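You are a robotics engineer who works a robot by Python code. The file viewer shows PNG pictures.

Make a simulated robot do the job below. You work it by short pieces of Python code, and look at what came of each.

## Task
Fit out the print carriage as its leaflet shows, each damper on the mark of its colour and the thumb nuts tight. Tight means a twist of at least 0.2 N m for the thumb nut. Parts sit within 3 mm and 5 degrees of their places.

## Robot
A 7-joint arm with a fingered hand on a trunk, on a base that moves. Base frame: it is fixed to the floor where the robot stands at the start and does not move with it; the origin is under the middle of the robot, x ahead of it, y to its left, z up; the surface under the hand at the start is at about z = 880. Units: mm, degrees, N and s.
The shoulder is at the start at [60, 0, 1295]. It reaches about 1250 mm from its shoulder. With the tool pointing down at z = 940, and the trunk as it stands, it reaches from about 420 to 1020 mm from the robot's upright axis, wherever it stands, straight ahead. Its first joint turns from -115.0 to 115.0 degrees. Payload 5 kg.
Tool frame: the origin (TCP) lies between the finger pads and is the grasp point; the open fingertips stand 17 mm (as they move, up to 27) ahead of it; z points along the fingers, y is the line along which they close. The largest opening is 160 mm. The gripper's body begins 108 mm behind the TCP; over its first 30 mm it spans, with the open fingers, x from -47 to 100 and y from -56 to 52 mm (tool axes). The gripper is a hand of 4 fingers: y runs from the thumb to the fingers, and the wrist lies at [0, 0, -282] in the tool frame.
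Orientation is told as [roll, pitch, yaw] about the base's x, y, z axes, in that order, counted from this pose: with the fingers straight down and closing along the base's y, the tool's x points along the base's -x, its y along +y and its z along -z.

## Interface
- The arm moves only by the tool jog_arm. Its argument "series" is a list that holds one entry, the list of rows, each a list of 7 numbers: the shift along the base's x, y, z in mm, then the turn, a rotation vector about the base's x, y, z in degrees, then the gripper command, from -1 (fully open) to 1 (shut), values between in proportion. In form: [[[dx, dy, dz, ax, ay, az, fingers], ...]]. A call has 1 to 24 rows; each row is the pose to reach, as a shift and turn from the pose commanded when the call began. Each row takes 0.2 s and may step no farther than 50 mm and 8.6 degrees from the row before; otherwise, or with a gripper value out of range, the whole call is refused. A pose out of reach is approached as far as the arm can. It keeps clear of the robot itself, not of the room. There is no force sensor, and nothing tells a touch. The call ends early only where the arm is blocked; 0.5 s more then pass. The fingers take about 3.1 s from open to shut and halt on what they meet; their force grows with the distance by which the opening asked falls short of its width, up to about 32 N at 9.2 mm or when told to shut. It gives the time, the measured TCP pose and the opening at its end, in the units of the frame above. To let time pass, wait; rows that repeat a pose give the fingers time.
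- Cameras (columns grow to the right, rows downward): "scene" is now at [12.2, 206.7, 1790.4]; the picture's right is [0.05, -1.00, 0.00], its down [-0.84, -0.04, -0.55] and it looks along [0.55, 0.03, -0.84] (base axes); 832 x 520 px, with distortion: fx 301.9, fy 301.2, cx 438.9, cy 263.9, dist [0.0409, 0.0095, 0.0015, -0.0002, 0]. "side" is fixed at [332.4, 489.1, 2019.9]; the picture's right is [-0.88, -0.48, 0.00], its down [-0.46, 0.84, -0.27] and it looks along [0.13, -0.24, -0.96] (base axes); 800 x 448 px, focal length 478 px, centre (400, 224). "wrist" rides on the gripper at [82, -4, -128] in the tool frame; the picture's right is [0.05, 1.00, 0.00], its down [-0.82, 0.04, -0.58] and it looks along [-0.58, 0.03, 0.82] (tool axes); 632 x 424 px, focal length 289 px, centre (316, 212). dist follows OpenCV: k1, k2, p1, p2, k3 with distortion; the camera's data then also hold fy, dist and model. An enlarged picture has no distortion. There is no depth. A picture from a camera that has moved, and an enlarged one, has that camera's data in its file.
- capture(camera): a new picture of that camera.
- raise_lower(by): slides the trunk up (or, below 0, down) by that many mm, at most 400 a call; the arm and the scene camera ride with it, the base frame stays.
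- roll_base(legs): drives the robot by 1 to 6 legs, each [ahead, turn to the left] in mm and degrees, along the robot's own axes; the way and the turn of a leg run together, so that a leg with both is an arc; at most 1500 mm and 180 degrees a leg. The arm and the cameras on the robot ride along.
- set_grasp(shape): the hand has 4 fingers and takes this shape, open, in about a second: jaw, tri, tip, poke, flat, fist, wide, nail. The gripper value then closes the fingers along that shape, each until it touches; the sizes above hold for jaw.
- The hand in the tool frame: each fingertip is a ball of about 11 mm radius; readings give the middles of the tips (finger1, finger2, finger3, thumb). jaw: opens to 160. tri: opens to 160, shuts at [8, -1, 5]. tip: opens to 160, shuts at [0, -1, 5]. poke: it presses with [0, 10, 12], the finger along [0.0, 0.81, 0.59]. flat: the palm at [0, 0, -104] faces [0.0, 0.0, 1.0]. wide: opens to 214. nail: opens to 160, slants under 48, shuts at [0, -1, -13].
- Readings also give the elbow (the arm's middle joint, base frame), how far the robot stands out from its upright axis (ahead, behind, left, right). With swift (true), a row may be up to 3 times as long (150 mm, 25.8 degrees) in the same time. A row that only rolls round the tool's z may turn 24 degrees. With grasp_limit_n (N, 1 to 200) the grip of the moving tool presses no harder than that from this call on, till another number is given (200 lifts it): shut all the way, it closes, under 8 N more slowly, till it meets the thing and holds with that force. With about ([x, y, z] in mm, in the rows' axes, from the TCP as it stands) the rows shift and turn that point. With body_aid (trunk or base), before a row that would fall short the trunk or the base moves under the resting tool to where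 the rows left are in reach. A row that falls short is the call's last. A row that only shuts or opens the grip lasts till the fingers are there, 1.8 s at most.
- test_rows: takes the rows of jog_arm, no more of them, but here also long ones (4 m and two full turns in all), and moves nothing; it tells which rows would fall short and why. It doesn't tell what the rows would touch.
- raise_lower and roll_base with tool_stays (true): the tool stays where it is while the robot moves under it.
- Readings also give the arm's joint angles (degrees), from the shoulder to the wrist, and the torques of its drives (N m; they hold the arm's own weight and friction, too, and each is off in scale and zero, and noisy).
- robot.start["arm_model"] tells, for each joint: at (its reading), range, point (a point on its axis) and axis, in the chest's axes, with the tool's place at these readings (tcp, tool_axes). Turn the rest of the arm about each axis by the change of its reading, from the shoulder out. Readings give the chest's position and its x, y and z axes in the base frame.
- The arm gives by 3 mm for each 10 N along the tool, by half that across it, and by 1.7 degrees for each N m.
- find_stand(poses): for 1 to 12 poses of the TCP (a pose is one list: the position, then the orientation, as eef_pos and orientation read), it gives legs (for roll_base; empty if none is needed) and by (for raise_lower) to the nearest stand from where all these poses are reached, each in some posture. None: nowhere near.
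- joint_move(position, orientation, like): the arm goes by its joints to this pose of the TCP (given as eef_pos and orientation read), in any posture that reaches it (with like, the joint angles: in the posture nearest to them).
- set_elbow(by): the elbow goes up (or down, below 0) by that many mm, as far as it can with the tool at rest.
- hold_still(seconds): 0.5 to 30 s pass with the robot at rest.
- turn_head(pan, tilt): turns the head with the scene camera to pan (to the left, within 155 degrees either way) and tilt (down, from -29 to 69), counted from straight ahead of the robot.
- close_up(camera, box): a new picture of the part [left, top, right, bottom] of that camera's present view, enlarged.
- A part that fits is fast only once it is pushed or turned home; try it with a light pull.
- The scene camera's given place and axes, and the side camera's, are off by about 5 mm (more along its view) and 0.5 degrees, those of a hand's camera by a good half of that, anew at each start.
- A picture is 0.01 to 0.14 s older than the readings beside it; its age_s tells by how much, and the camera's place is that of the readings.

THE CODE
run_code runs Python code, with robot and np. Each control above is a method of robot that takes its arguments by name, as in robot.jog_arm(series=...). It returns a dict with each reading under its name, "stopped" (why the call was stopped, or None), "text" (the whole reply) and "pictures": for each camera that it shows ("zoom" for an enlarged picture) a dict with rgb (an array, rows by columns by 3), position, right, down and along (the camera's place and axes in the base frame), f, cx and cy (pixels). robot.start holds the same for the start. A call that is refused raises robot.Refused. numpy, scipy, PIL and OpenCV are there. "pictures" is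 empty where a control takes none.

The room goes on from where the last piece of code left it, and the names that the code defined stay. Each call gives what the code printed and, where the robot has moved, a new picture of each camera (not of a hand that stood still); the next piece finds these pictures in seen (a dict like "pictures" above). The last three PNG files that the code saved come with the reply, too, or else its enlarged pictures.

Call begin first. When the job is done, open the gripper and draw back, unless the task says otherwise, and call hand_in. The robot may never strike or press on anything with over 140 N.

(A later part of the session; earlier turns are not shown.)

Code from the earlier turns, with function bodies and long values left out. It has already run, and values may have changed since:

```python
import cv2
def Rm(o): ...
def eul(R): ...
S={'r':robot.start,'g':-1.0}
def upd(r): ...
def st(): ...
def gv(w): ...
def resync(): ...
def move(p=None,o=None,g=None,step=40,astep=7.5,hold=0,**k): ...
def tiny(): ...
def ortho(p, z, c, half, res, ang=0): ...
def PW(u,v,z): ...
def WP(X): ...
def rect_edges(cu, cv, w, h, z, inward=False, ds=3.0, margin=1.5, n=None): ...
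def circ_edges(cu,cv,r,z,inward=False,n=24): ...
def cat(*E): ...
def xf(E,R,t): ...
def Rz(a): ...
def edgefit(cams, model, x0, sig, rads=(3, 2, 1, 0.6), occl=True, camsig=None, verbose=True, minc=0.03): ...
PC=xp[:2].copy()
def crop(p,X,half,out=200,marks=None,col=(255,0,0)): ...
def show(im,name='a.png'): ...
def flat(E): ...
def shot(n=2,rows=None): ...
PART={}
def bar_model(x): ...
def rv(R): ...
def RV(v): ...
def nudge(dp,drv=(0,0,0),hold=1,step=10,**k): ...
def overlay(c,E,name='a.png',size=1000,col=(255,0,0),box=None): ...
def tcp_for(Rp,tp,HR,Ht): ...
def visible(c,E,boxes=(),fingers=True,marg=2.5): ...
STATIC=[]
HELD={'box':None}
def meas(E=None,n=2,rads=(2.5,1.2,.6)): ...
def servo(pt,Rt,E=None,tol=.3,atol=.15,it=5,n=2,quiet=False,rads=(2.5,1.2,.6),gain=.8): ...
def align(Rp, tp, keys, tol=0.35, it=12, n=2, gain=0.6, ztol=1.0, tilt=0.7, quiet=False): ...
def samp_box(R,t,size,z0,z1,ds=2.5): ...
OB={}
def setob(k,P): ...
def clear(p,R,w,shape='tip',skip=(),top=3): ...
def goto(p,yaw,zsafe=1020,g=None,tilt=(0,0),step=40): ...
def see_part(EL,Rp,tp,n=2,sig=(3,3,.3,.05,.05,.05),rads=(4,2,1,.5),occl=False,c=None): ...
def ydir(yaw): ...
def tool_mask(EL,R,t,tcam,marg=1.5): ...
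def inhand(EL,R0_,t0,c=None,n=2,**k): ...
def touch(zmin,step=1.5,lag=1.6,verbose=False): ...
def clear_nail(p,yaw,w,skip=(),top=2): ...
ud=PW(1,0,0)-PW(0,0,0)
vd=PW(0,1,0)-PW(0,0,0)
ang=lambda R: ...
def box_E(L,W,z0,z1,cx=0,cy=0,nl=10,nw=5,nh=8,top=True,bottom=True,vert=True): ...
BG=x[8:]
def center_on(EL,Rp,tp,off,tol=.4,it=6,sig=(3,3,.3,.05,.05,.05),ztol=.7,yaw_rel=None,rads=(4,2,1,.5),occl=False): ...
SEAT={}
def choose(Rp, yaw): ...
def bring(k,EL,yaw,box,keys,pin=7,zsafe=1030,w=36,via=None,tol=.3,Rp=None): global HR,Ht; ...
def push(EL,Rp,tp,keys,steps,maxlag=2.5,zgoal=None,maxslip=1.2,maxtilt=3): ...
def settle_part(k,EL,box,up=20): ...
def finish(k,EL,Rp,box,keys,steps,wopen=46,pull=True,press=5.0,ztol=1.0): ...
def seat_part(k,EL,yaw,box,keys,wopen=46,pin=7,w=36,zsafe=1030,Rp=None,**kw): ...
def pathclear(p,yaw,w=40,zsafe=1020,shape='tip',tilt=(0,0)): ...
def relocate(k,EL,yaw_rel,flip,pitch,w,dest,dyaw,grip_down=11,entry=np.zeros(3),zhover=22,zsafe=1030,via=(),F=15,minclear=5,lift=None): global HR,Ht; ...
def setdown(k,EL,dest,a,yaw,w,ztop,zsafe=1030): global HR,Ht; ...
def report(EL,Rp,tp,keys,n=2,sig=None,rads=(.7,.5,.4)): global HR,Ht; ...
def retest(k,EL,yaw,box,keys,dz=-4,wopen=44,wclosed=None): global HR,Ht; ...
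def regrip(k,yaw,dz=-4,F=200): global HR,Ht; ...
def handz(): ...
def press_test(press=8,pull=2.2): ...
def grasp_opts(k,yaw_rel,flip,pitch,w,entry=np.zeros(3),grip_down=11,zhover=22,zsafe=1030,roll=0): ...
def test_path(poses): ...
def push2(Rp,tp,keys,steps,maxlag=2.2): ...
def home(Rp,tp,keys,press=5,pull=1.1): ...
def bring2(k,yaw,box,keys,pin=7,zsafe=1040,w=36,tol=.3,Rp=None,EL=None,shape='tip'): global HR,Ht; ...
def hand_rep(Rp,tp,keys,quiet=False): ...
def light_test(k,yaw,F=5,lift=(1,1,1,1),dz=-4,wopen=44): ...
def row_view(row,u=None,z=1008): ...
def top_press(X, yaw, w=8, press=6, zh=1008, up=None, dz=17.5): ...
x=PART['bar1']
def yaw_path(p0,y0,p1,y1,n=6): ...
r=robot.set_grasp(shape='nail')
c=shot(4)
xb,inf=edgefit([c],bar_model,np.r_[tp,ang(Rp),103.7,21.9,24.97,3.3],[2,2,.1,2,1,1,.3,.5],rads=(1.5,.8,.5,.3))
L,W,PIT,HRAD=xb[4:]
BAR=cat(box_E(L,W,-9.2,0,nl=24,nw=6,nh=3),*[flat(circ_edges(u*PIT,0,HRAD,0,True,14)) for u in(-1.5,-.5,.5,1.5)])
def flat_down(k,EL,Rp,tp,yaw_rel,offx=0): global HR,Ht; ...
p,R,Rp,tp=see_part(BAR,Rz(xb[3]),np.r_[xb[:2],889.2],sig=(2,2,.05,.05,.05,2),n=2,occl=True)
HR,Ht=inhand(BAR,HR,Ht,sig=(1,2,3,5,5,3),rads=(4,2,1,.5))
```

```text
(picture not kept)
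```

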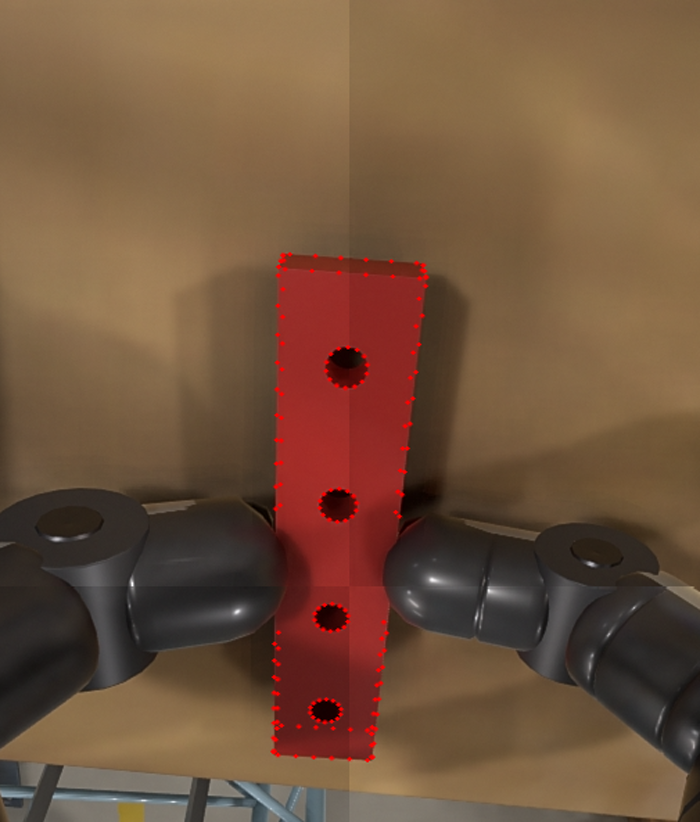

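```python
tiny()
del OB['bar1']
move(g=1,hold=5,grasp_limit_n=8); nudge([0,0,30],step=8); HR,Ht=inhand(BAR,HR,Ht,sig=(1,2,3,5,5,3),rads=(3,2,1,.5)); print(eul(HR),S['r']['gripper_width'])
for nm,ks in (('barF',['yellow','pink','blue','blackd']),('barR',['white','purple','green','orange'])):
    Pn=np.array([SEAT[k][1] for k in ks]); d=Pn[-1]-Pn[0]; SEAT[nm]=(Rz(np.degrees(np.arctan2(d[1],d[0]))),np.r_[Pn.mean(0)[:2],978.6]); print(nm,WP(SEAT[nm][1]),ang(SEAT[nm][0]),np.linalg.norm(d)/3)
KB=[(-37.5,0,-9.2),(37.5,0,-9.2)]; BB=((104,22),-9.2,0)
R0_,tp=SEAT['barF']; Rp=choose(R0_,114.4); pt,Rt=tcp_for(Rp,tp+[0,0,26],HR,Ht); e=eul(Rt); print(pt,e)
move(np.r_[S['cp'][:2],1030],step=15); print(pathclear(pt,e[2],22,1030,'nail'), clear_nail(pt-[0,0,26],114.4,22,['yellow','pink','blue','blackd']))
goto(pt,e[2],zsafe=1030,tilt=e[:2],step=25); HELD['box']=BB
HR,Ht=inhand(BAR,HR,Ht,sig=(1,1,1,2,2,2),n=4,rads=(2,1,.5)); print(eul(HR))
im=overlay(S['tcam'],S['hE'],box=(.3,0,.7,.7),size=700)
```

```text
in hand t [-0.33 -2.24 -9.81] tilt [   0.3    -2.09 -179.52] n 117 inl 0.99
[   1.33    0.19 -179.53] 15.4
barF [-19.31 -65.67 978.6 ] 114.42163995248202 24.970000000000002
barR [ 19.71  16.71 978.6 ] 114.0330052313362 24.97
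[313.34 375.01 994.75] [ -1.33   0.2  114.89]
(49.6, 'yellow') [(12.3, 'orange'), (17.7, 'green')]
in hand t [ 0.55 -2.64 -9.07] tilt [  -0.84   -5.21 -179.61] n 76 inl 0.82
[   3.32   -0.55 -179.7 ]
at 1945 s; pictures: scene, wrist, side, t.png, a.png
```

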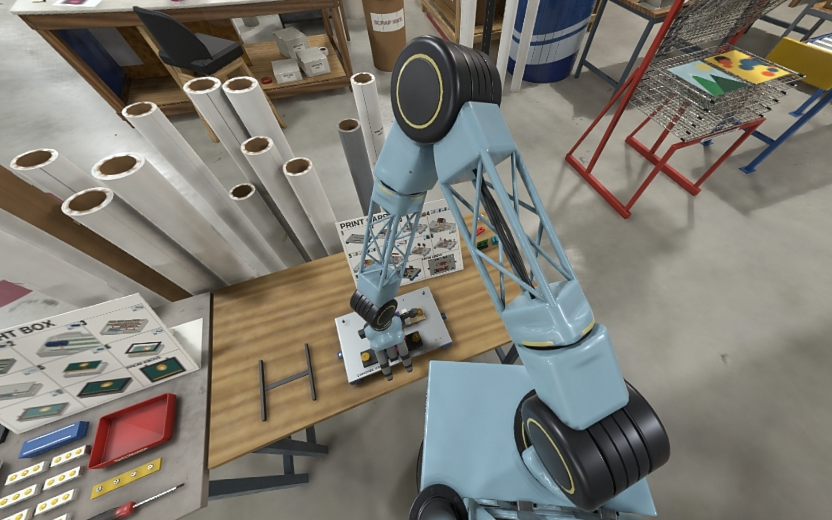

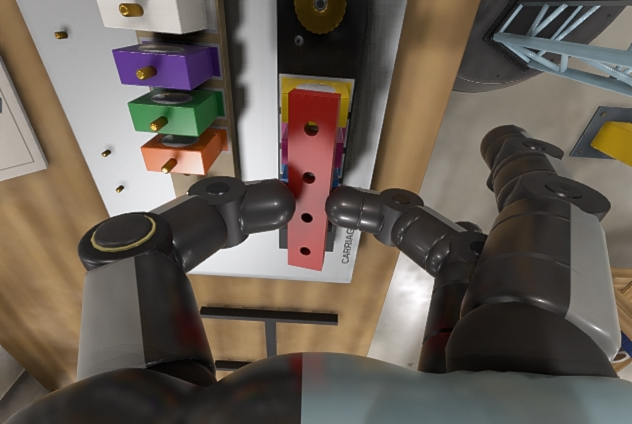

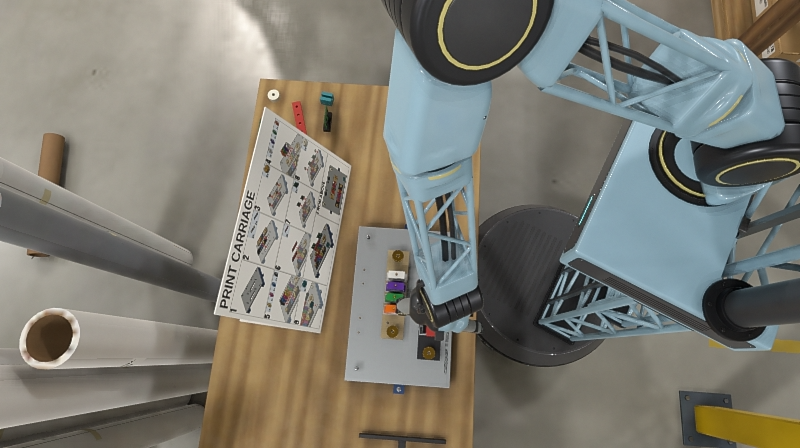

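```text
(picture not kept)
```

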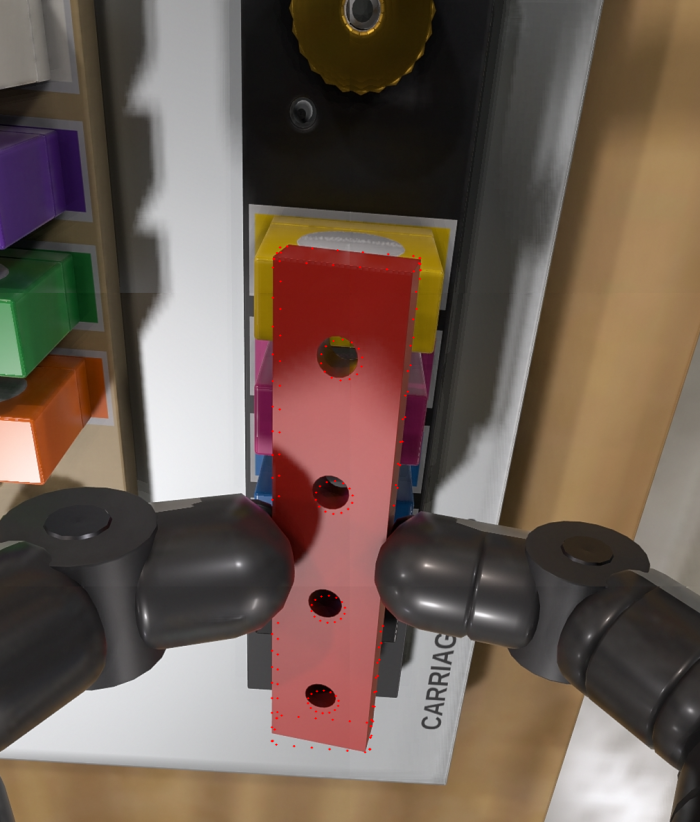

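```python
tiny()
cc=dict(S['tcam']); best=[]
for roll in (0,8,15,22,30,-10,-20):
    R0_=RV(np.array([roll,0,0.]))@HR; m=lambda x: xf(tool_mask(BAR,R0_,Ht,cc),RV(x[3:])@R0_,Ht+x[:3])
    xx,inf=edgefit([cc],m,np.zeros(6),(2,2,2,8,3,2),rads=(2,1.2,.7,.4),verbose=False); R2=RV(xx[3:])@R0_
    best.append((inf['inl']*inf['n'],R2,Ht+xx[:3],m(xx))); print(roll,eul(R2),Ht+xx[:3],inf['n'],inf['inl'])
b=max(best,key=lambda a:a[0]); im=overlay(cc,b[3],box=(.3,0,.7,.7),size=700); print(S['r']['gripper_width'],S['r']['fingertips'])
```

```text
0 [  12.29    0.12 -179.72] [-0.2  -3.32 -5.99] 141 1.0
8 [  12.26    0.12 -179.72] [-0.2  -3.32 -5.99] 141 1.0
15 [  12.25    0.12 -179.73] [-0.2  -3.32 -5.99] 141 1.0
22 [-17.16  -3.08 179.98] [  2.01  -3.01 -10.19] 96 0.8125
30 [-17.76  -3.17 179.99] [  1.99  -2.97 -10.23] 95 0.8105263157894737
-10 [  12.31    0.12 -179.72] [-0.2  -3.32 -5.99] 140 1.0
-20 [  12.32    0.13 -179.72] [-0.2  -3.32 -5.99] 140 1.0
13.0 [[30.3, 93.9, 3.8], [-0.5, 15.5, -11.9], [-30.3, 95.1, 4.9], [-0.4, -22.3, -13.2]]
at 1945 s; pictures: t.png, a.png
```

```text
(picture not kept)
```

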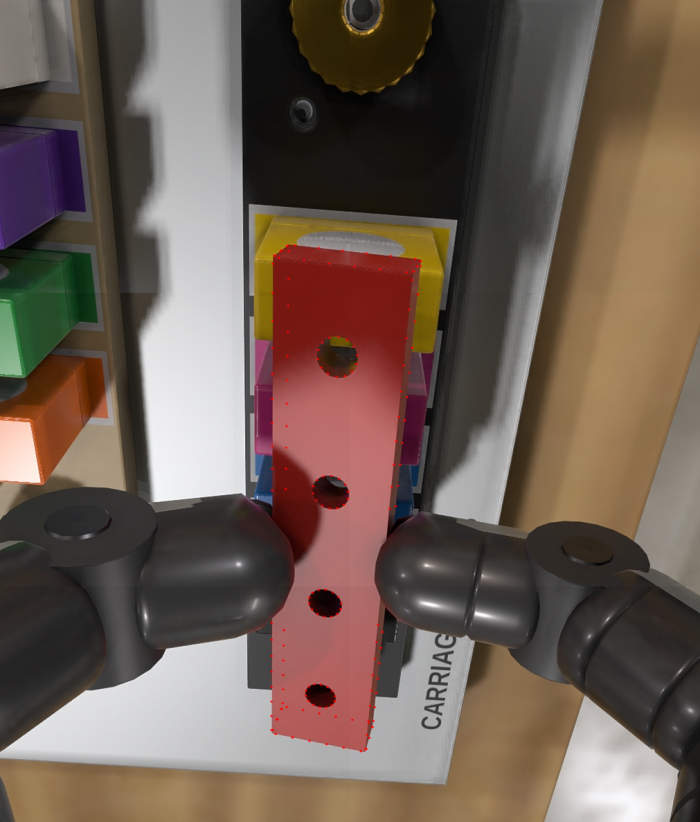

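```python
tiny()
HR,Ht=b[1],b[2]
pt,Rt=tcp_for(Rp,tp+[0,0,17],HR,Ht)
move(pt,Rt,step=6,astep=4,hold=1,grasp_limit_n=4)
def rep_bar(EL,Rp,tp,keys,n=2):
    global HR,Ht
    p,R=meas(None,n); R2,t2=inhand(EL,HR,Ht,c=S['cam'],verbose=False,sig=(1.5,1.5,2,8,3,2),rads=(2,1.2,.7,.4))
    keys=np.array(keys,float); e=(p+(t2+keys@R2.T)@R.T)-(tp+keys@Rp.T); ea=WP(e+[*PC,0])
    print('off',ea.ravel(),'rot',rv(R@R2@Rp.T).round(1),'Ht',t2,'roll %.1f'%eul(R2)[0],'lag %.1f'%(p-S['cp'])[2],'inl %.2f %.2f'%(S['inf']['inl'],S['hinf']['inl']),'t',S['r']['t'])
    HR,Ht=R2,t2; return ea,p-S['cp']
e,lag=rep_bar(BAR,Rp,tp,KB)
im=overlay(S['tcam'],S['hE'],box=(.3,0,.7,.7),size=700)
```

```text
off [ 0.62 -0.68 15.83  0.62 -0.54 15.34] rot [ 0.5 -0.1  0.1] Ht [-0.21 -3.24 -5.87] roll 11.7 lag -1.3 inl 0.96 0.99 t 1946.5
at 1946 s; pictures: scene, wrist, side, t.png, a.png
```

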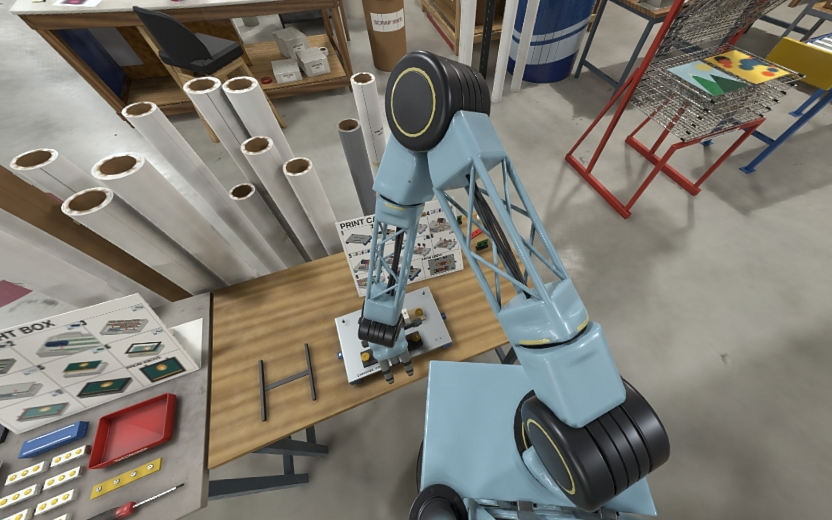

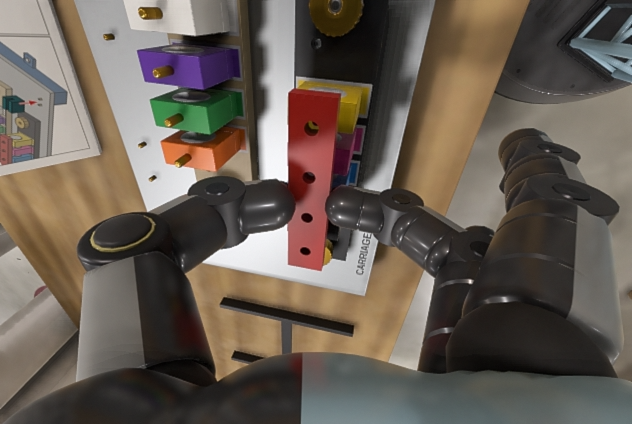

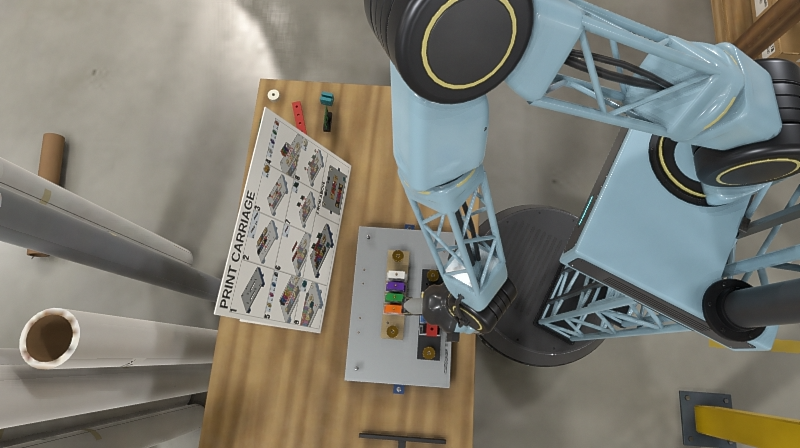

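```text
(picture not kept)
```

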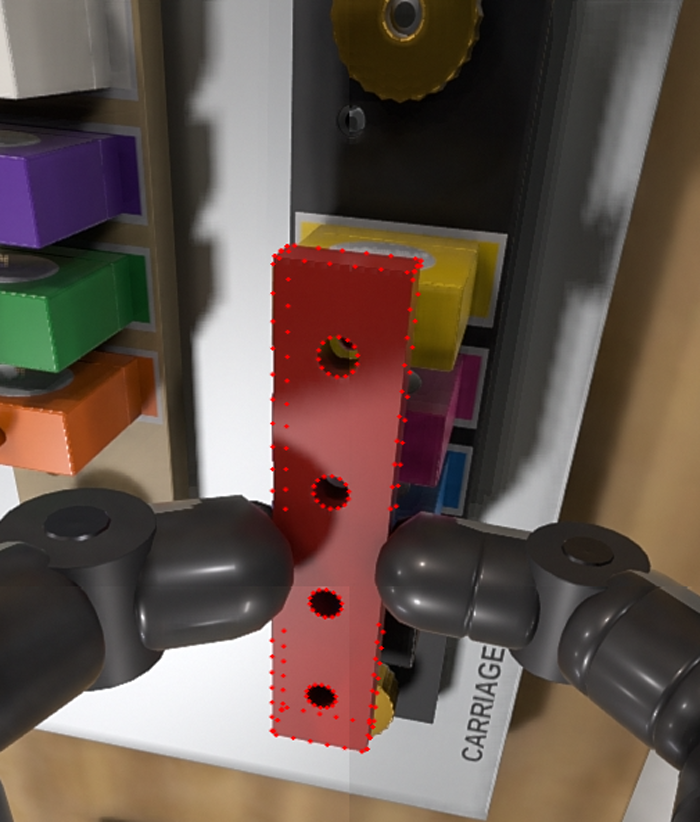

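```python
tiny()
align(Rp,tp+[0,0,15],KB,tol=.35,ztol=.8,it=6)
e,lag=rep_bar(BAR,Rp,tp,KB); l0=lag[2]
for d in [1.5,1.5,1.5,1.5,2,2,2,2,1.5,1.5]:
    H0=Ht.copy(); nudge([0,0,-d]); e,lag=rep_bar(BAR,Rp,tp,KB)
    if lag[2]>l0+1.8 or np.linalg.norm(Ht-H0)>1 or abs(e[0,2]-e[1,2])>2.5 or e[:,2].mean()<.4: break
im=overlay(S['tcam'],S['hE'],box=(.3,0,.7,.7),size=700)
```

```text
align 6 it False err [-0.52 -0.14 -0.3  -0.08  0.06 -0.42] rot [0.06 0.1  0.37] n 229 inl 0.97
off [ 0.01  0.53 15.23  0.01  0.05 15.2 ] rot [ 0.   0.  -0.4] Ht [-0.27 -3.22 -5.73] roll 11.7 lag -0.5 inl 0.97 0.99 t 1949.8
off [ 0.55  0.34 13.48  0.55  0.39 13.54] rot [-0.1  0.1  0. ] Ht [-0.26 -3.23 -5.75] roll 11.8 lag -0.8 inl 0.97 0.98 t 1950.7
off [ 0.07 -0.12 12.73  0.07  0.07 12.91] rot [-0.1 -0.1  0.1] Ht [-0.21 -3.24 -5.86] roll 11.7 lag -0.1 inl 0.97 0.96 t 1951.3
off [ 0.01  0.26 10.4   0.01  0.43 10.52] rot [-0.1  0.   0.1] Ht [-0.22 -3.22 -5.85] roll 11.8 lag -0.9 inl 0.97 0.98 t 1951.9
off [ 0.15 -0.74  8.9   0.15 -0.58  8.99] rot [ 0.2 -0.7  0.1] Ht [-0.22 -3.05 -5.79] roll 11.0 lag -0.8 inl 0.97 0.99 t 1952.6
off [-0.31 -0.59  6.42 -0.31 -0.41  6.48] rot [ 0.3 -0.7  0.1] Ht [-0.24 -3.05 -5.7 ] roll 11.0 lag -1.2 inl 0.97 0.98 t 1953.1
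off [-0.08  0.4   5.33 -0.08  0.58  5.39] rot [ 0.3 -0.8  0.1] Ht [-0.24 -3.04 -5.71] roll 10.8 lag -0.3 inl 0.98 0.98 t 1953.6
off [-0.05  0.44  2.38 -0.05  0.6   2.43] rot [ 0.4 -1.   0.1] Ht [-0.19 -3.04 -5.87] roll 10.7 lag -1.4 inl 0.98 0.99 t 1954.2
off [-0.37  0.93  0.65 -0.37  1.12  0.22] rot [ 2.9 -5.5  0.1] Ht [-0.39 -3.08 -5.59] roll 5.5 lag -1.2 inl 0.98 0.90 t 1954.9
off [ 0.02  0.48  0.61  0.02  0.56 -0.05] rot [ 3.  -5.5  0. ] Ht [-0.34 -3.22 -6.14] roll 5.5 lag -0.4 inl 0.97 0.87 t 1955.4
at 1955 s; pictures: scene, wrist, side, t.png, a.png
```

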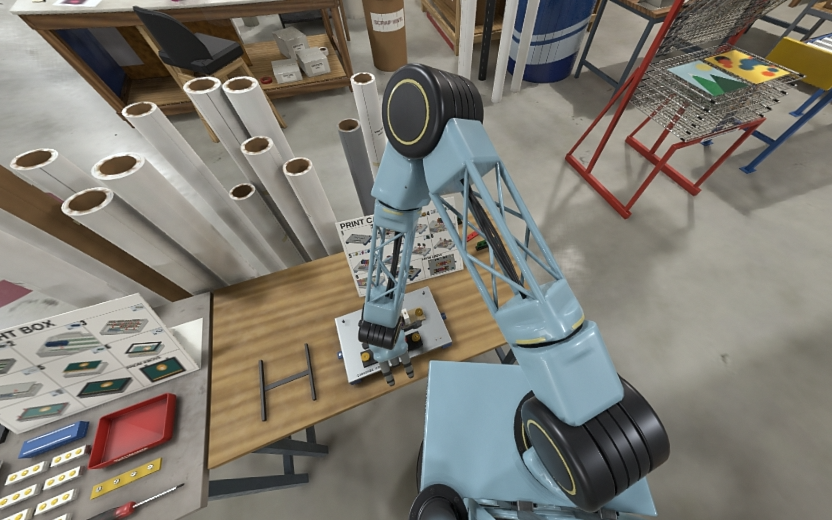

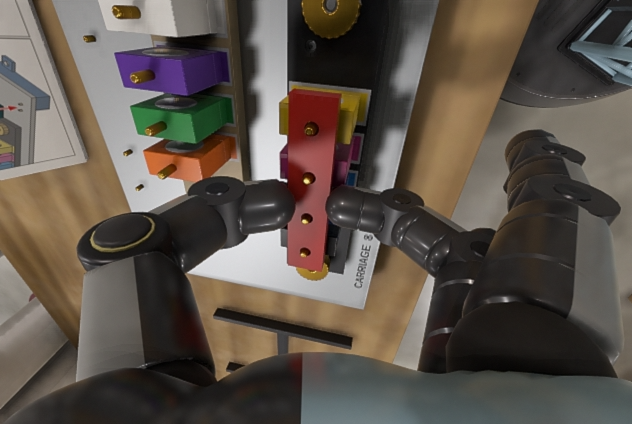

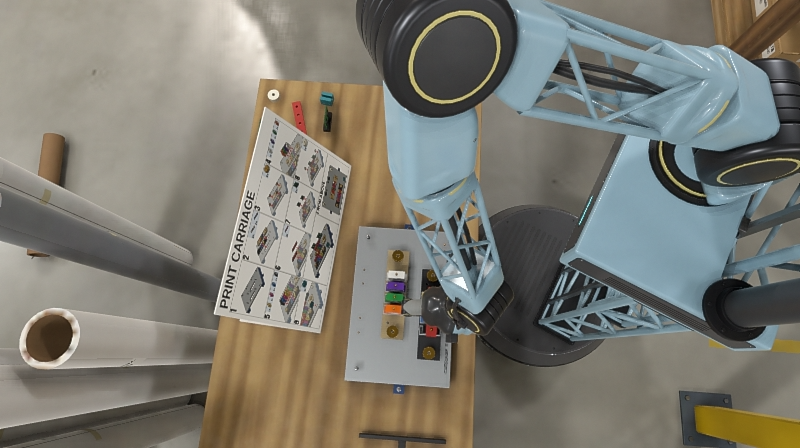

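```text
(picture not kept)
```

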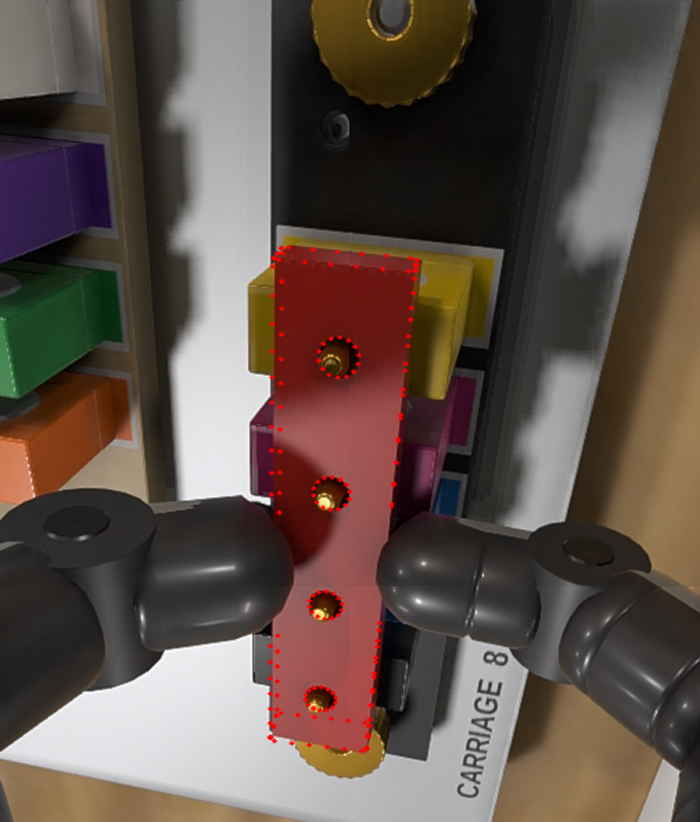

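```python
tiny()
move(g=gv(34),hold=3); HELD['box']=None; nudge([0,0,25],step=8); move(np.r_[S['cp'][:2],1050],[0,0,114.4],step=15)
def add_bar(nm):
    R0_,tp=SEAT[nm]; STATIC.append((R0_,tp,*BB)); setob(nm,np.vstack([samp_box(R0_,tp,(104,22),-9,0)]))
add_bar('barF')
def bar_check(nm,n=4):
    R0_,tp=SEAT[nm]; p,R=meas(n=n); c=S['cam']; ELv=cat(rect_edges(0,0,103.7,22,0,n=(24,6)))
    Ew=visible(c,xf(ELv,R0_,tp),[]); ELv=xf((Ew[0]-tp,Ew[1],Ew[2]),R0_.T,np.zeros(3))
    m=lambda x: xf(ELv,Rz(x[2])@R0_,tp+[x[0],x[1],x[3]])
    xx,inf=edgefit([c],m,np.zeros(4),[1.5,1.5,3,1],rads=(1.5,1,.5),verbose=False)
    print(nm,WP(np.r_[xx[:2]+PC,0])[:2],'dz %.2f rot %.2f'%(xx[3],xx[2]),inf['n'],'%.2f'%inf['inl']); return xx
upd(robot.set_grasp(shape='tip')); S['g']=-1
move(np.r_[SEAT['barF'][1][:2],1030],[0,0,24.4],g=gv(70),hold=6); bar_check('barF')
print(clear(SEAT['barF'][1]+[0,0,17],24.4,28,skip=['barF']))
top_press(SEAT['barF'][1],24.4,w=27,press=7,zh=1022)
move(np.r_[SEAT['barF'][1][:2],1030],g=gv(70),hold=4); bar_check('barF')
show(crop(S['cam'],SEAT['barF'][1],75,900))
```

```text
barF [ 0.21 -0.59] dz 0.76 rot -0.03 31 1.00
[(-1.5, 'yellow'), (0.5, 'blue'), (1.6, 'blackd')]
touch at 19.28993617564197 lag 3.1 (free -0.2)
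pressed [ 0.91 -1.6   1.59] lag 6.6 w 26.8
barF [ 0.2  -0.58] dz 0.72 rot -0.01 31 1.00
at 1976 s; pictures: scene, wrist, side, t.png, a.png
```

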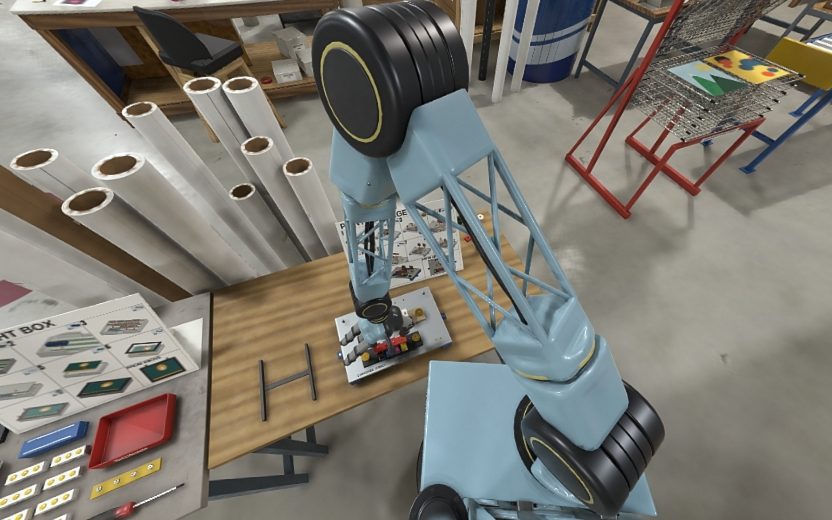

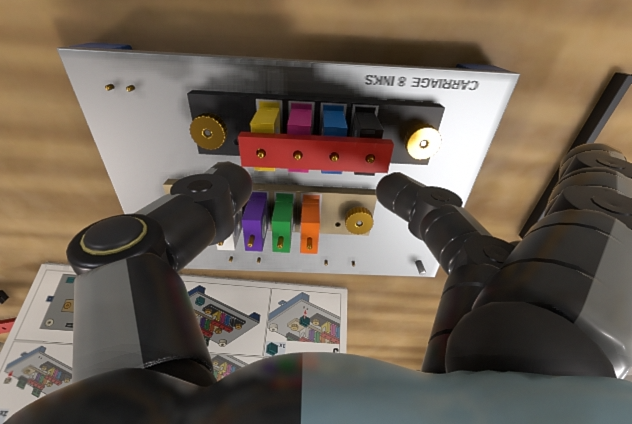

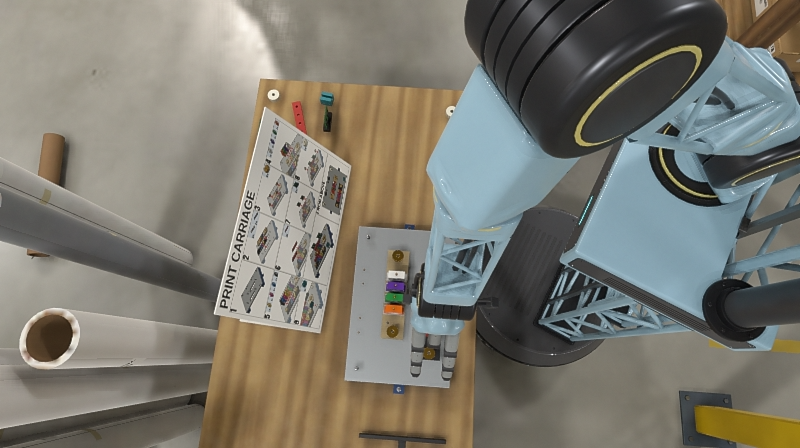

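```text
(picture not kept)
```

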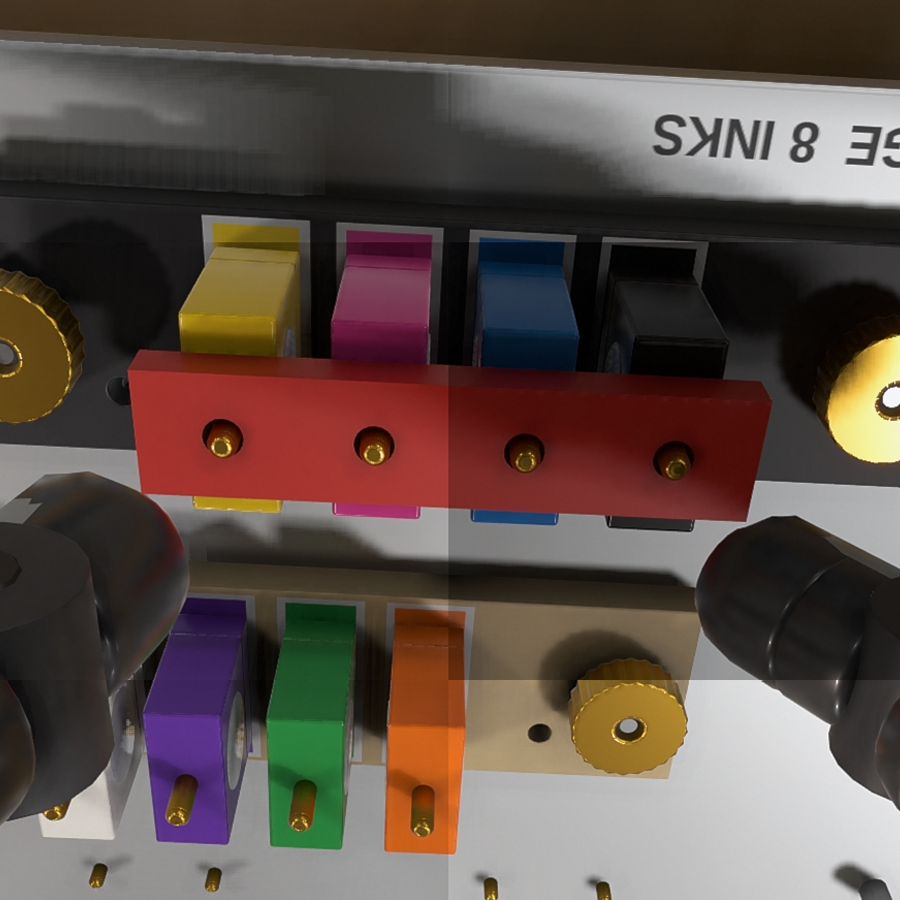

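```python
tiny()
vs=[S['cam']]
tpb=SEAT['barF'][1]
move(np.r_[tpb[:2]+np.array(vd)[:2]*55,1030],[0,0,24.4],hold=2); meas(n=4); vs.append(S['cam'])
move(np.r_[tpb[:2]-np.array(ud)[:2]*25,1030],[0,0,114.4],hold=2); meas(n=4); vs.append(S['cam'])
def bar_multi(nm,vs):
    R0_,tp=SEAT[nm]
    def m(x): return xf(cat(rect_edges(0,0,x[4],x[5],0,n=(24,8))),Rz(x[2])@R0_,tp+[x[0],x[1],x[3]])
    xx,inf=edgefit(vs,m,[0,0,0,0,104,22],[1.5,1.5,3,1,1,.5],rads=(1.5,1,.5,.3),verbose=False)
    print(nm,WP(np.r_[xx[:2]+PC,0])[:2],'dz %.2f rot %.2f'%(xx[3],xx[2]),xx[4:],inf['n'],'%.2f'%inf['inl']); return xx
bar_multi('barF',vs)
show(np.vstack([ortho(c,978.6,tpb,(60,20),.1,24.4)[0] for c in vs]))
```

```text
barF [ 0.15 -0.5 ] dz 0.52 rot 0.04 [103.91  22.04] 136 1.00
at 1980 s; pictures: scene, wrist, side, t.png, a.png
```

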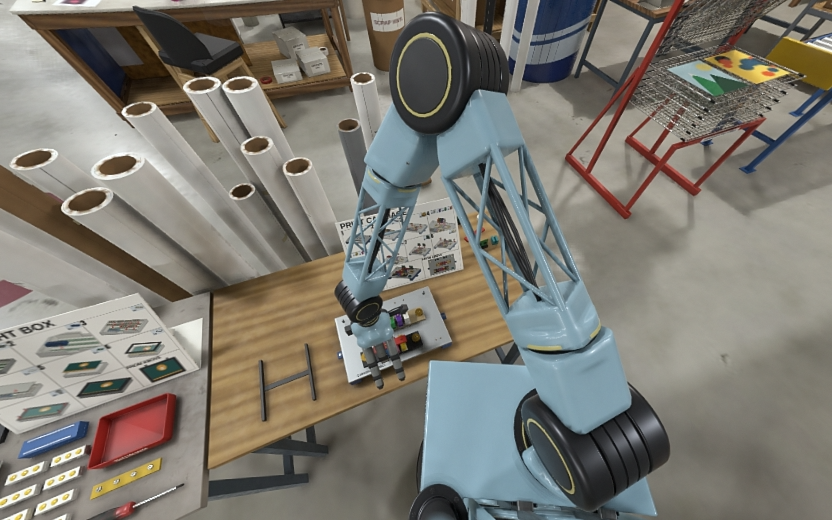

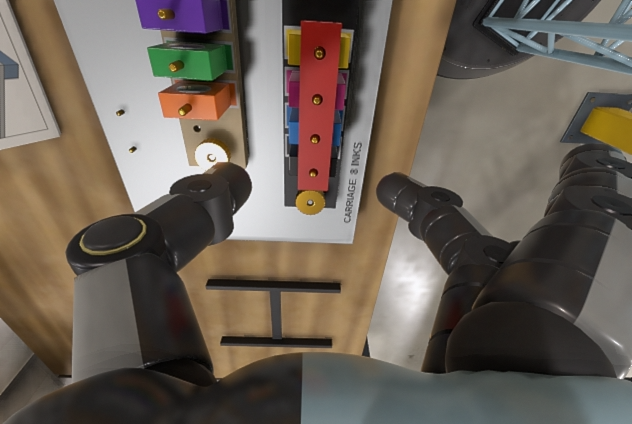

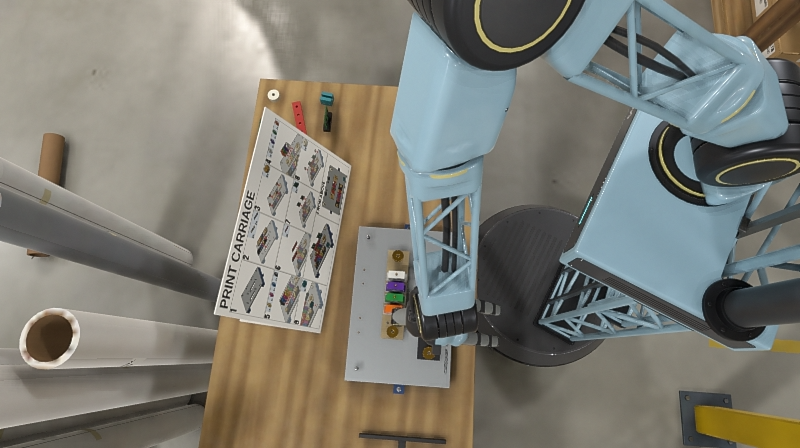

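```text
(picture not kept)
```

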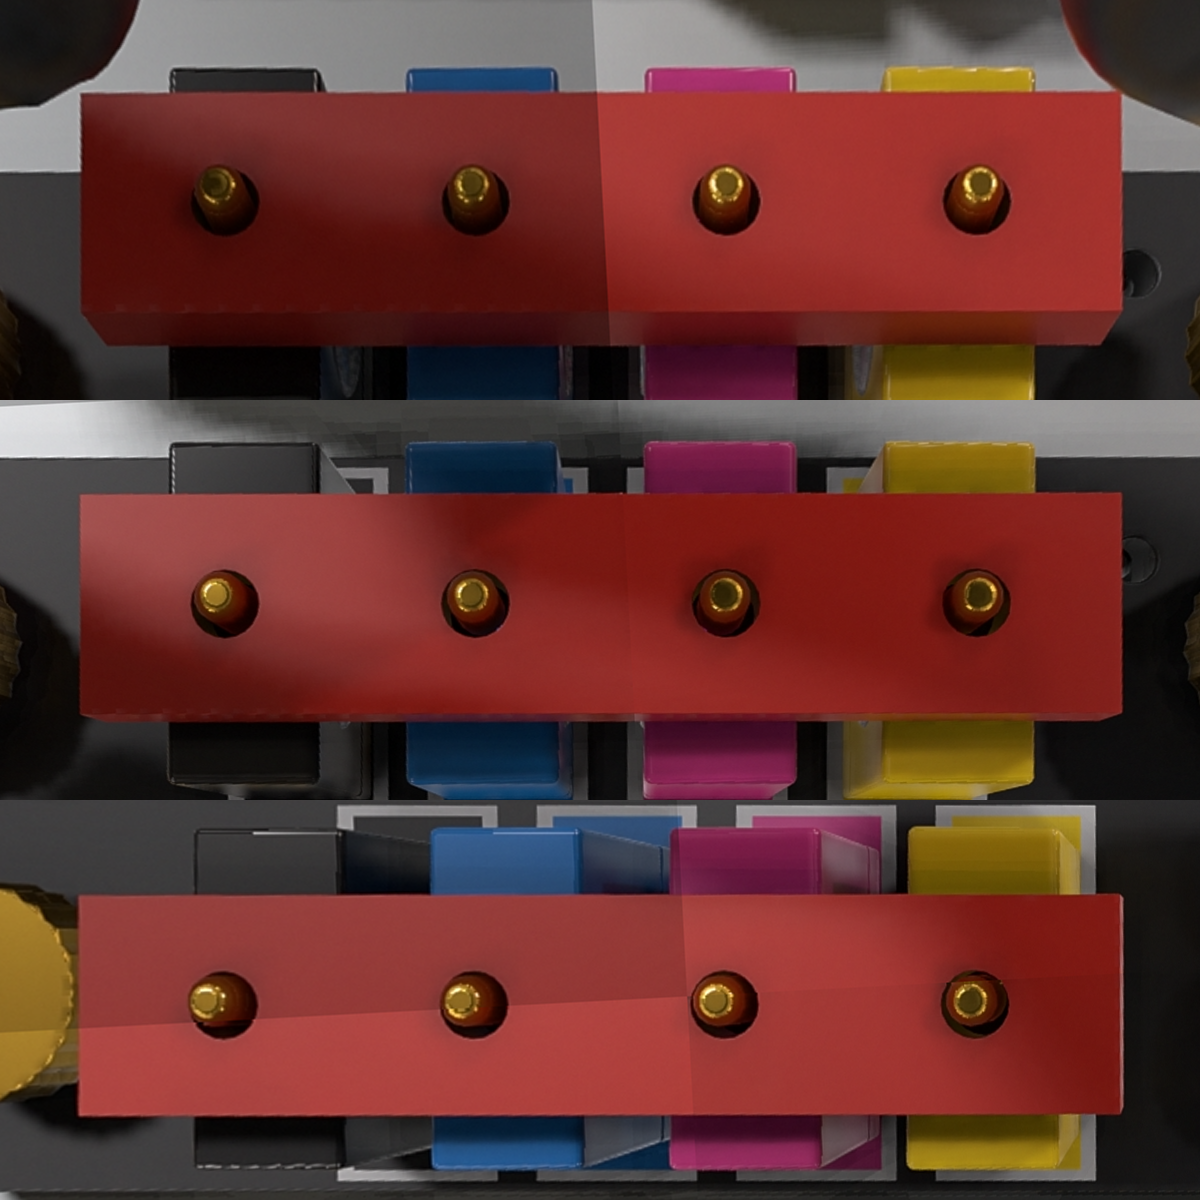

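```python
tiny()
SEAT['barF']=(SEAT['barF'][0],np.r_[SEAT['barF'][1][:2],979.1]); SEAT['barR']=(SEAT['barR'][0],np.r_[SEAT['barR'][1][:2],979.1])
def top_press2(X,yaw,w=8,presses=(6,),zh=1008,dz=19):
    pt=np.array(X)+ydir(yaw)*1.2+[0,0,dz]; Rt=Rm([0,0,yaw])
    move(np.r_[S['cp'][:2],max(zh,S['cp'][2])]); move(np.r_[pt[:2],zh],[0,0,yaw],g=gv(w),hold=4)
    p,R=servo(pt+[0,0,6],Rt,tol=.35,atol=.6,it=6,quiet=True); l0=(p-S['cp'])[2]
    nudge([0,0,-4],step=4)
    for i in range(8):
        nudge([0,0,-1.5]); p,R=meas(); lag=(p-S['cp'])[2]
        if lag>l0+1.8: break
    print('touch at',p[2]-X[2],'lag %.1f (free %.1f)'%(lag,l0))
    for pr in presses:
        nudge([0,0,lag-l0-pr],hold=3,step=3); p,R=meas(); lag=(p-S['cp'])[2]; print('pressed',WP(p-pt+[*PC,0]),'lag %.1f'%lag,'w',S['r']['gripper_width'])
        if p[2]-pt[2]<-3: break
    nudge([0,0,lag],step=4); nudge([0,0,20],step=10)
top_press2(SEAT['barF'][1],24.4,w=27,presses=(7,10,12.5),zh=1022)
move(np.r_[tpb[:2]+np.array(vd)[:2]*55,1030],[0,0,24.4],g=gv(70),hold=4); bar_check('barF')
```

```text
touch at 18.800130263183405 lag 1.8 (free -0.5)
pressed [ 0.22 -0.35 -0.55] lag 6.1 w 28.1
pressed [ 1.08 -0.5  -0.18] lag 9.9 w 26.2
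pressed [ 0.61 -0.49 -0.54] lag 11.6 w 27.9
barF [ 0.15 -0.59] dz 0.42 rot 0.08 36 1.00
at 1997 s; pictures: scene, wrist, side, t.png
```

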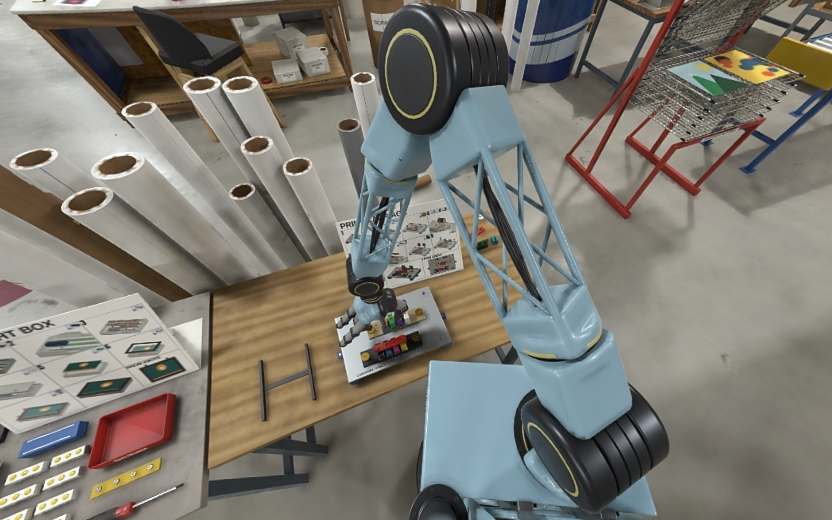

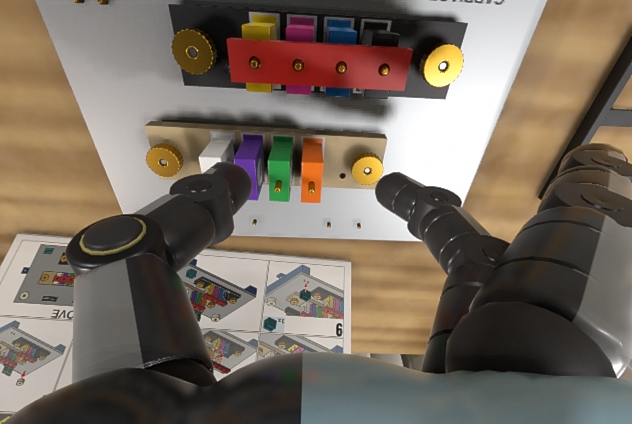

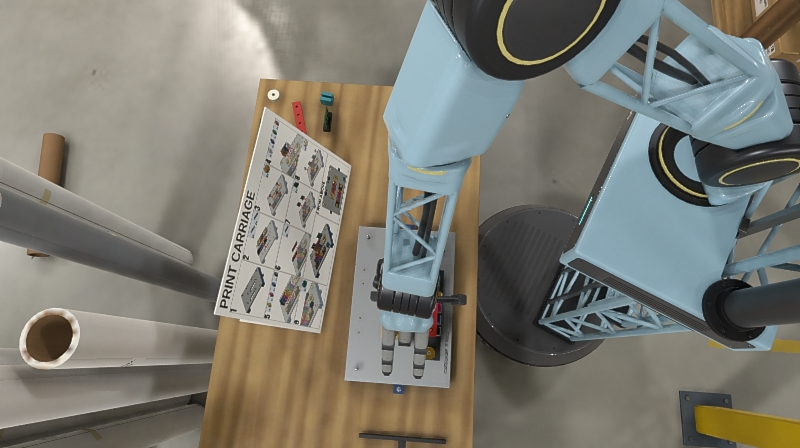

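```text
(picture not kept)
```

```python
tiny()
move(PW(150,-20,1190),[0,0,24.4],step=30,hold=1)
r=robot.raise_lower(by=-130); upd(r); resync(); print(S['cp'],r['trunk travel left (down, up)'])
q=np.array([760,20,1030.]); print(pathclear(q,10,70,1050))
goto(q,10,zsafe=1050,g=gv(90)); st()
c=shot(4); V1=c
show(cv2.resize(c['rgb'],(1264,848),interpolation=cv2.INTER_AREA))
print(BG)
```

```text
[ 426.7  240.9 1061.1] [-650.0, 340.0]
(10.4, 'leaflet')
t 2004.7 pos [760.2, 19.2, 1028.2] ori [-0.3, 0.1, 10.1] w 88.7 q [25.0, 49.3, 38.4, 97.3, -39.8, 47.9, -68.7] tq [-2.31, -35.88, 12.22, -10.37, 0.23, -0.21, -0.29]
[49.45  0.36 51.24 17.28 49.53 12.56]
at 2005 s; pictures: scene, wrist, side, t.png, a.png
```

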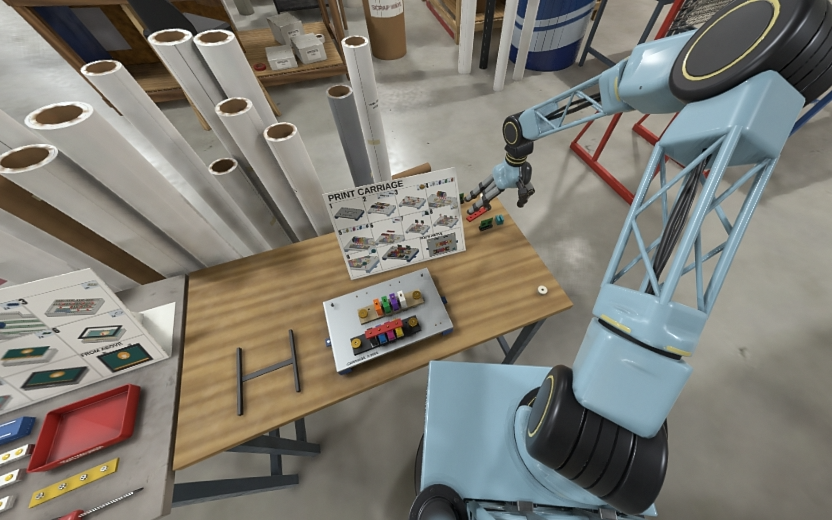

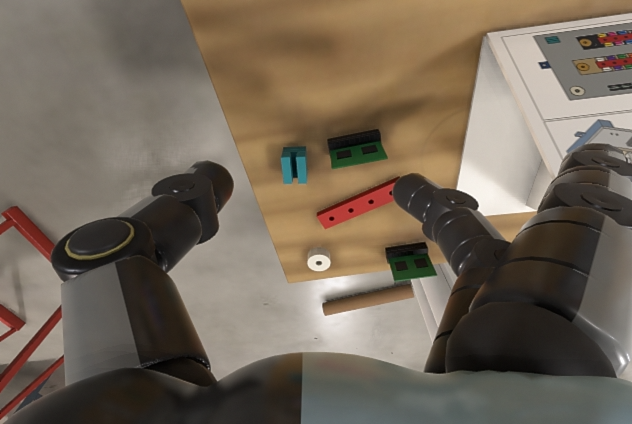

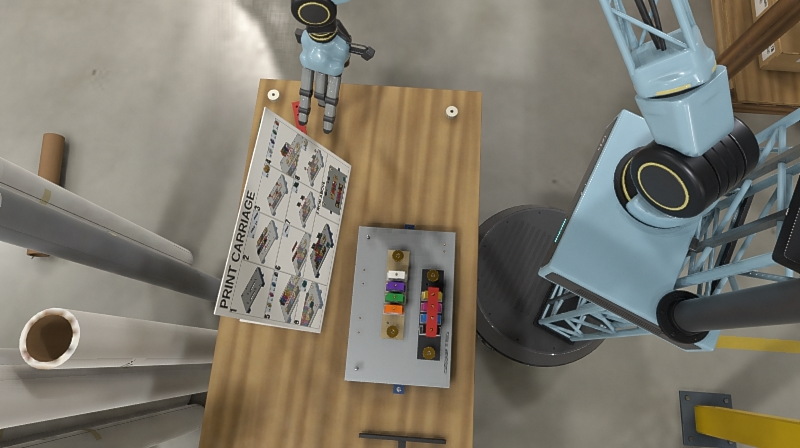

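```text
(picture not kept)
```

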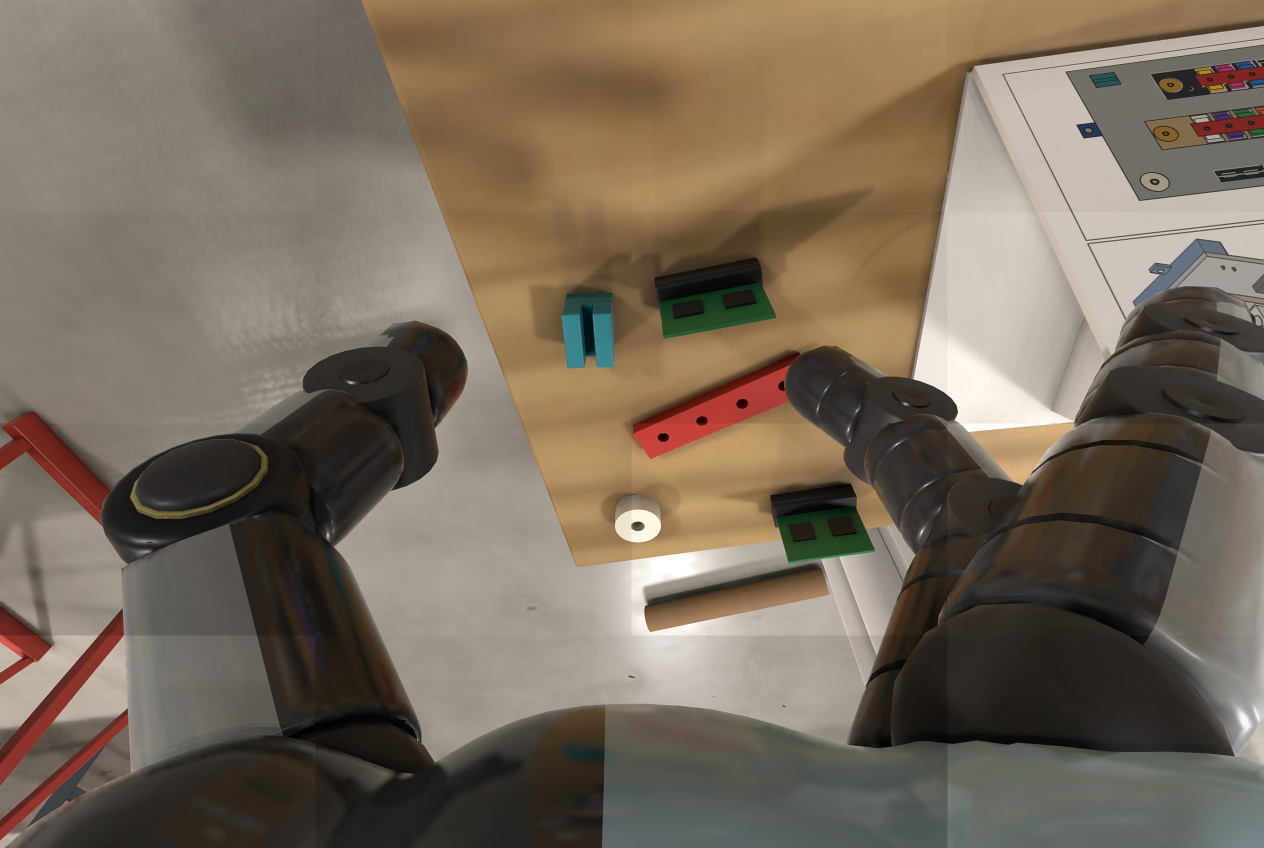

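```python
tiny()
def safe_goto(p,yaw,zsafe,w,shape='tip',g=None,tilt=(0,0),mn=15,step=40):
    p=np.array(p,float); pc=pathclear(p,yaw,w,zsafe,shape,tilt); R=Rm([*tilt,yaw])
    col=min(clear(np.r_[p[:2],h],R,w,shape,top=1)[0] for h in np.arange(p[2],max(zsafe,p[2])+1,8))
    c=S['cp']; up=min(clear(np.r_[c[:2],h],S['cR'],w,shape,top=1)[0] for h in np.arange(min(c[2]+16,zsafe),zsafe+1,8)) if c[2]<zsafe else (99,'')
    print('clear path',pc,'down',col,'up',up); assert pc[0]>mn and col[0]>min(mn,8)
    goto(p,yaw,zsafe=zsafe,g=g,tilt=tilt,step=step)
xb1=PART['board1']
safe_goto(PW(490,190,1000),24.4,1030,70,g=gv(70)); V2=shot(4)
safe_goto(PW(490,150,975),114.4,1000,70); V3=shot(4)
safe_goto(PW(462,226,975),114.4,975,70); V4=shot(4)
X1=np.r_[xb1[:2],905]; XC=np.r_[PART['clip'][:2],895]
show(np.vstack([np.hstack([crop(c,X1,40,400) for c in (V2,V3,V4)]),np.hstack([crop(c,XC,30,400) for c in (V2,V3,V4)])]))
```

```text
clear path (12.5, 'leaflet') down (9.0, 'leaflet') up (99, '')
Traceback (most recent call last):
  File "code151", line 9, in <module>
    safe_goto(PW(490,190,1000),24.4,1030,70,g=gv(70)); V2=shot(4)
    ~~~~~~~~~^^^^^^^^^^^^^^^^^^^^^^^^^^^^^^^^^^^^^^^^
  File "code151", line 6, in safe_goto
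    print('clear path',pc,'down',col,'up',up); assert pc[0]>mn and col[0]>min(mn,8)
                                                      ^^^^^^^^^^^^^^^^^^^^^^^^^^^^^
AssertionError
at 2005 s; pictures: t.png
```

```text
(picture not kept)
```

```python
tiny()
move(PW(530,170,1030),step=20)
safe_goto(PW(520,200,985),24.4,1030,70,g=gv(70)); V2=shot(4)
safe_goto(PW(490,150,975),114.4,1000,70); V3=shot(4)
safe_goto(PW(462,226,975),114.4,975,70); V4=shot(4)
X1=np.r_[xb1[:2],905]; XC=np.r_[PART['clip'][:2],895]
show(np.vstack([np.hstack([crop(c,X1,40,400) for c in (V2,V3,V4)]),np.hstack([crop(c,XC,30,400) for c in (V2,V3,V4)])]))
```

```text
clear path (38.2, 'leaflet') down (37.3, 'leaflet') up (99, '')
clear path (35.2, 'leaflet') down (34.7, 'board1') up (37.7, 'leaflet')
clear path (26.0, 'board1') down (46.8, 'board1') up (99, '')
at 2013 s; pictures: scene, wrist, side, t.png, a.png
```

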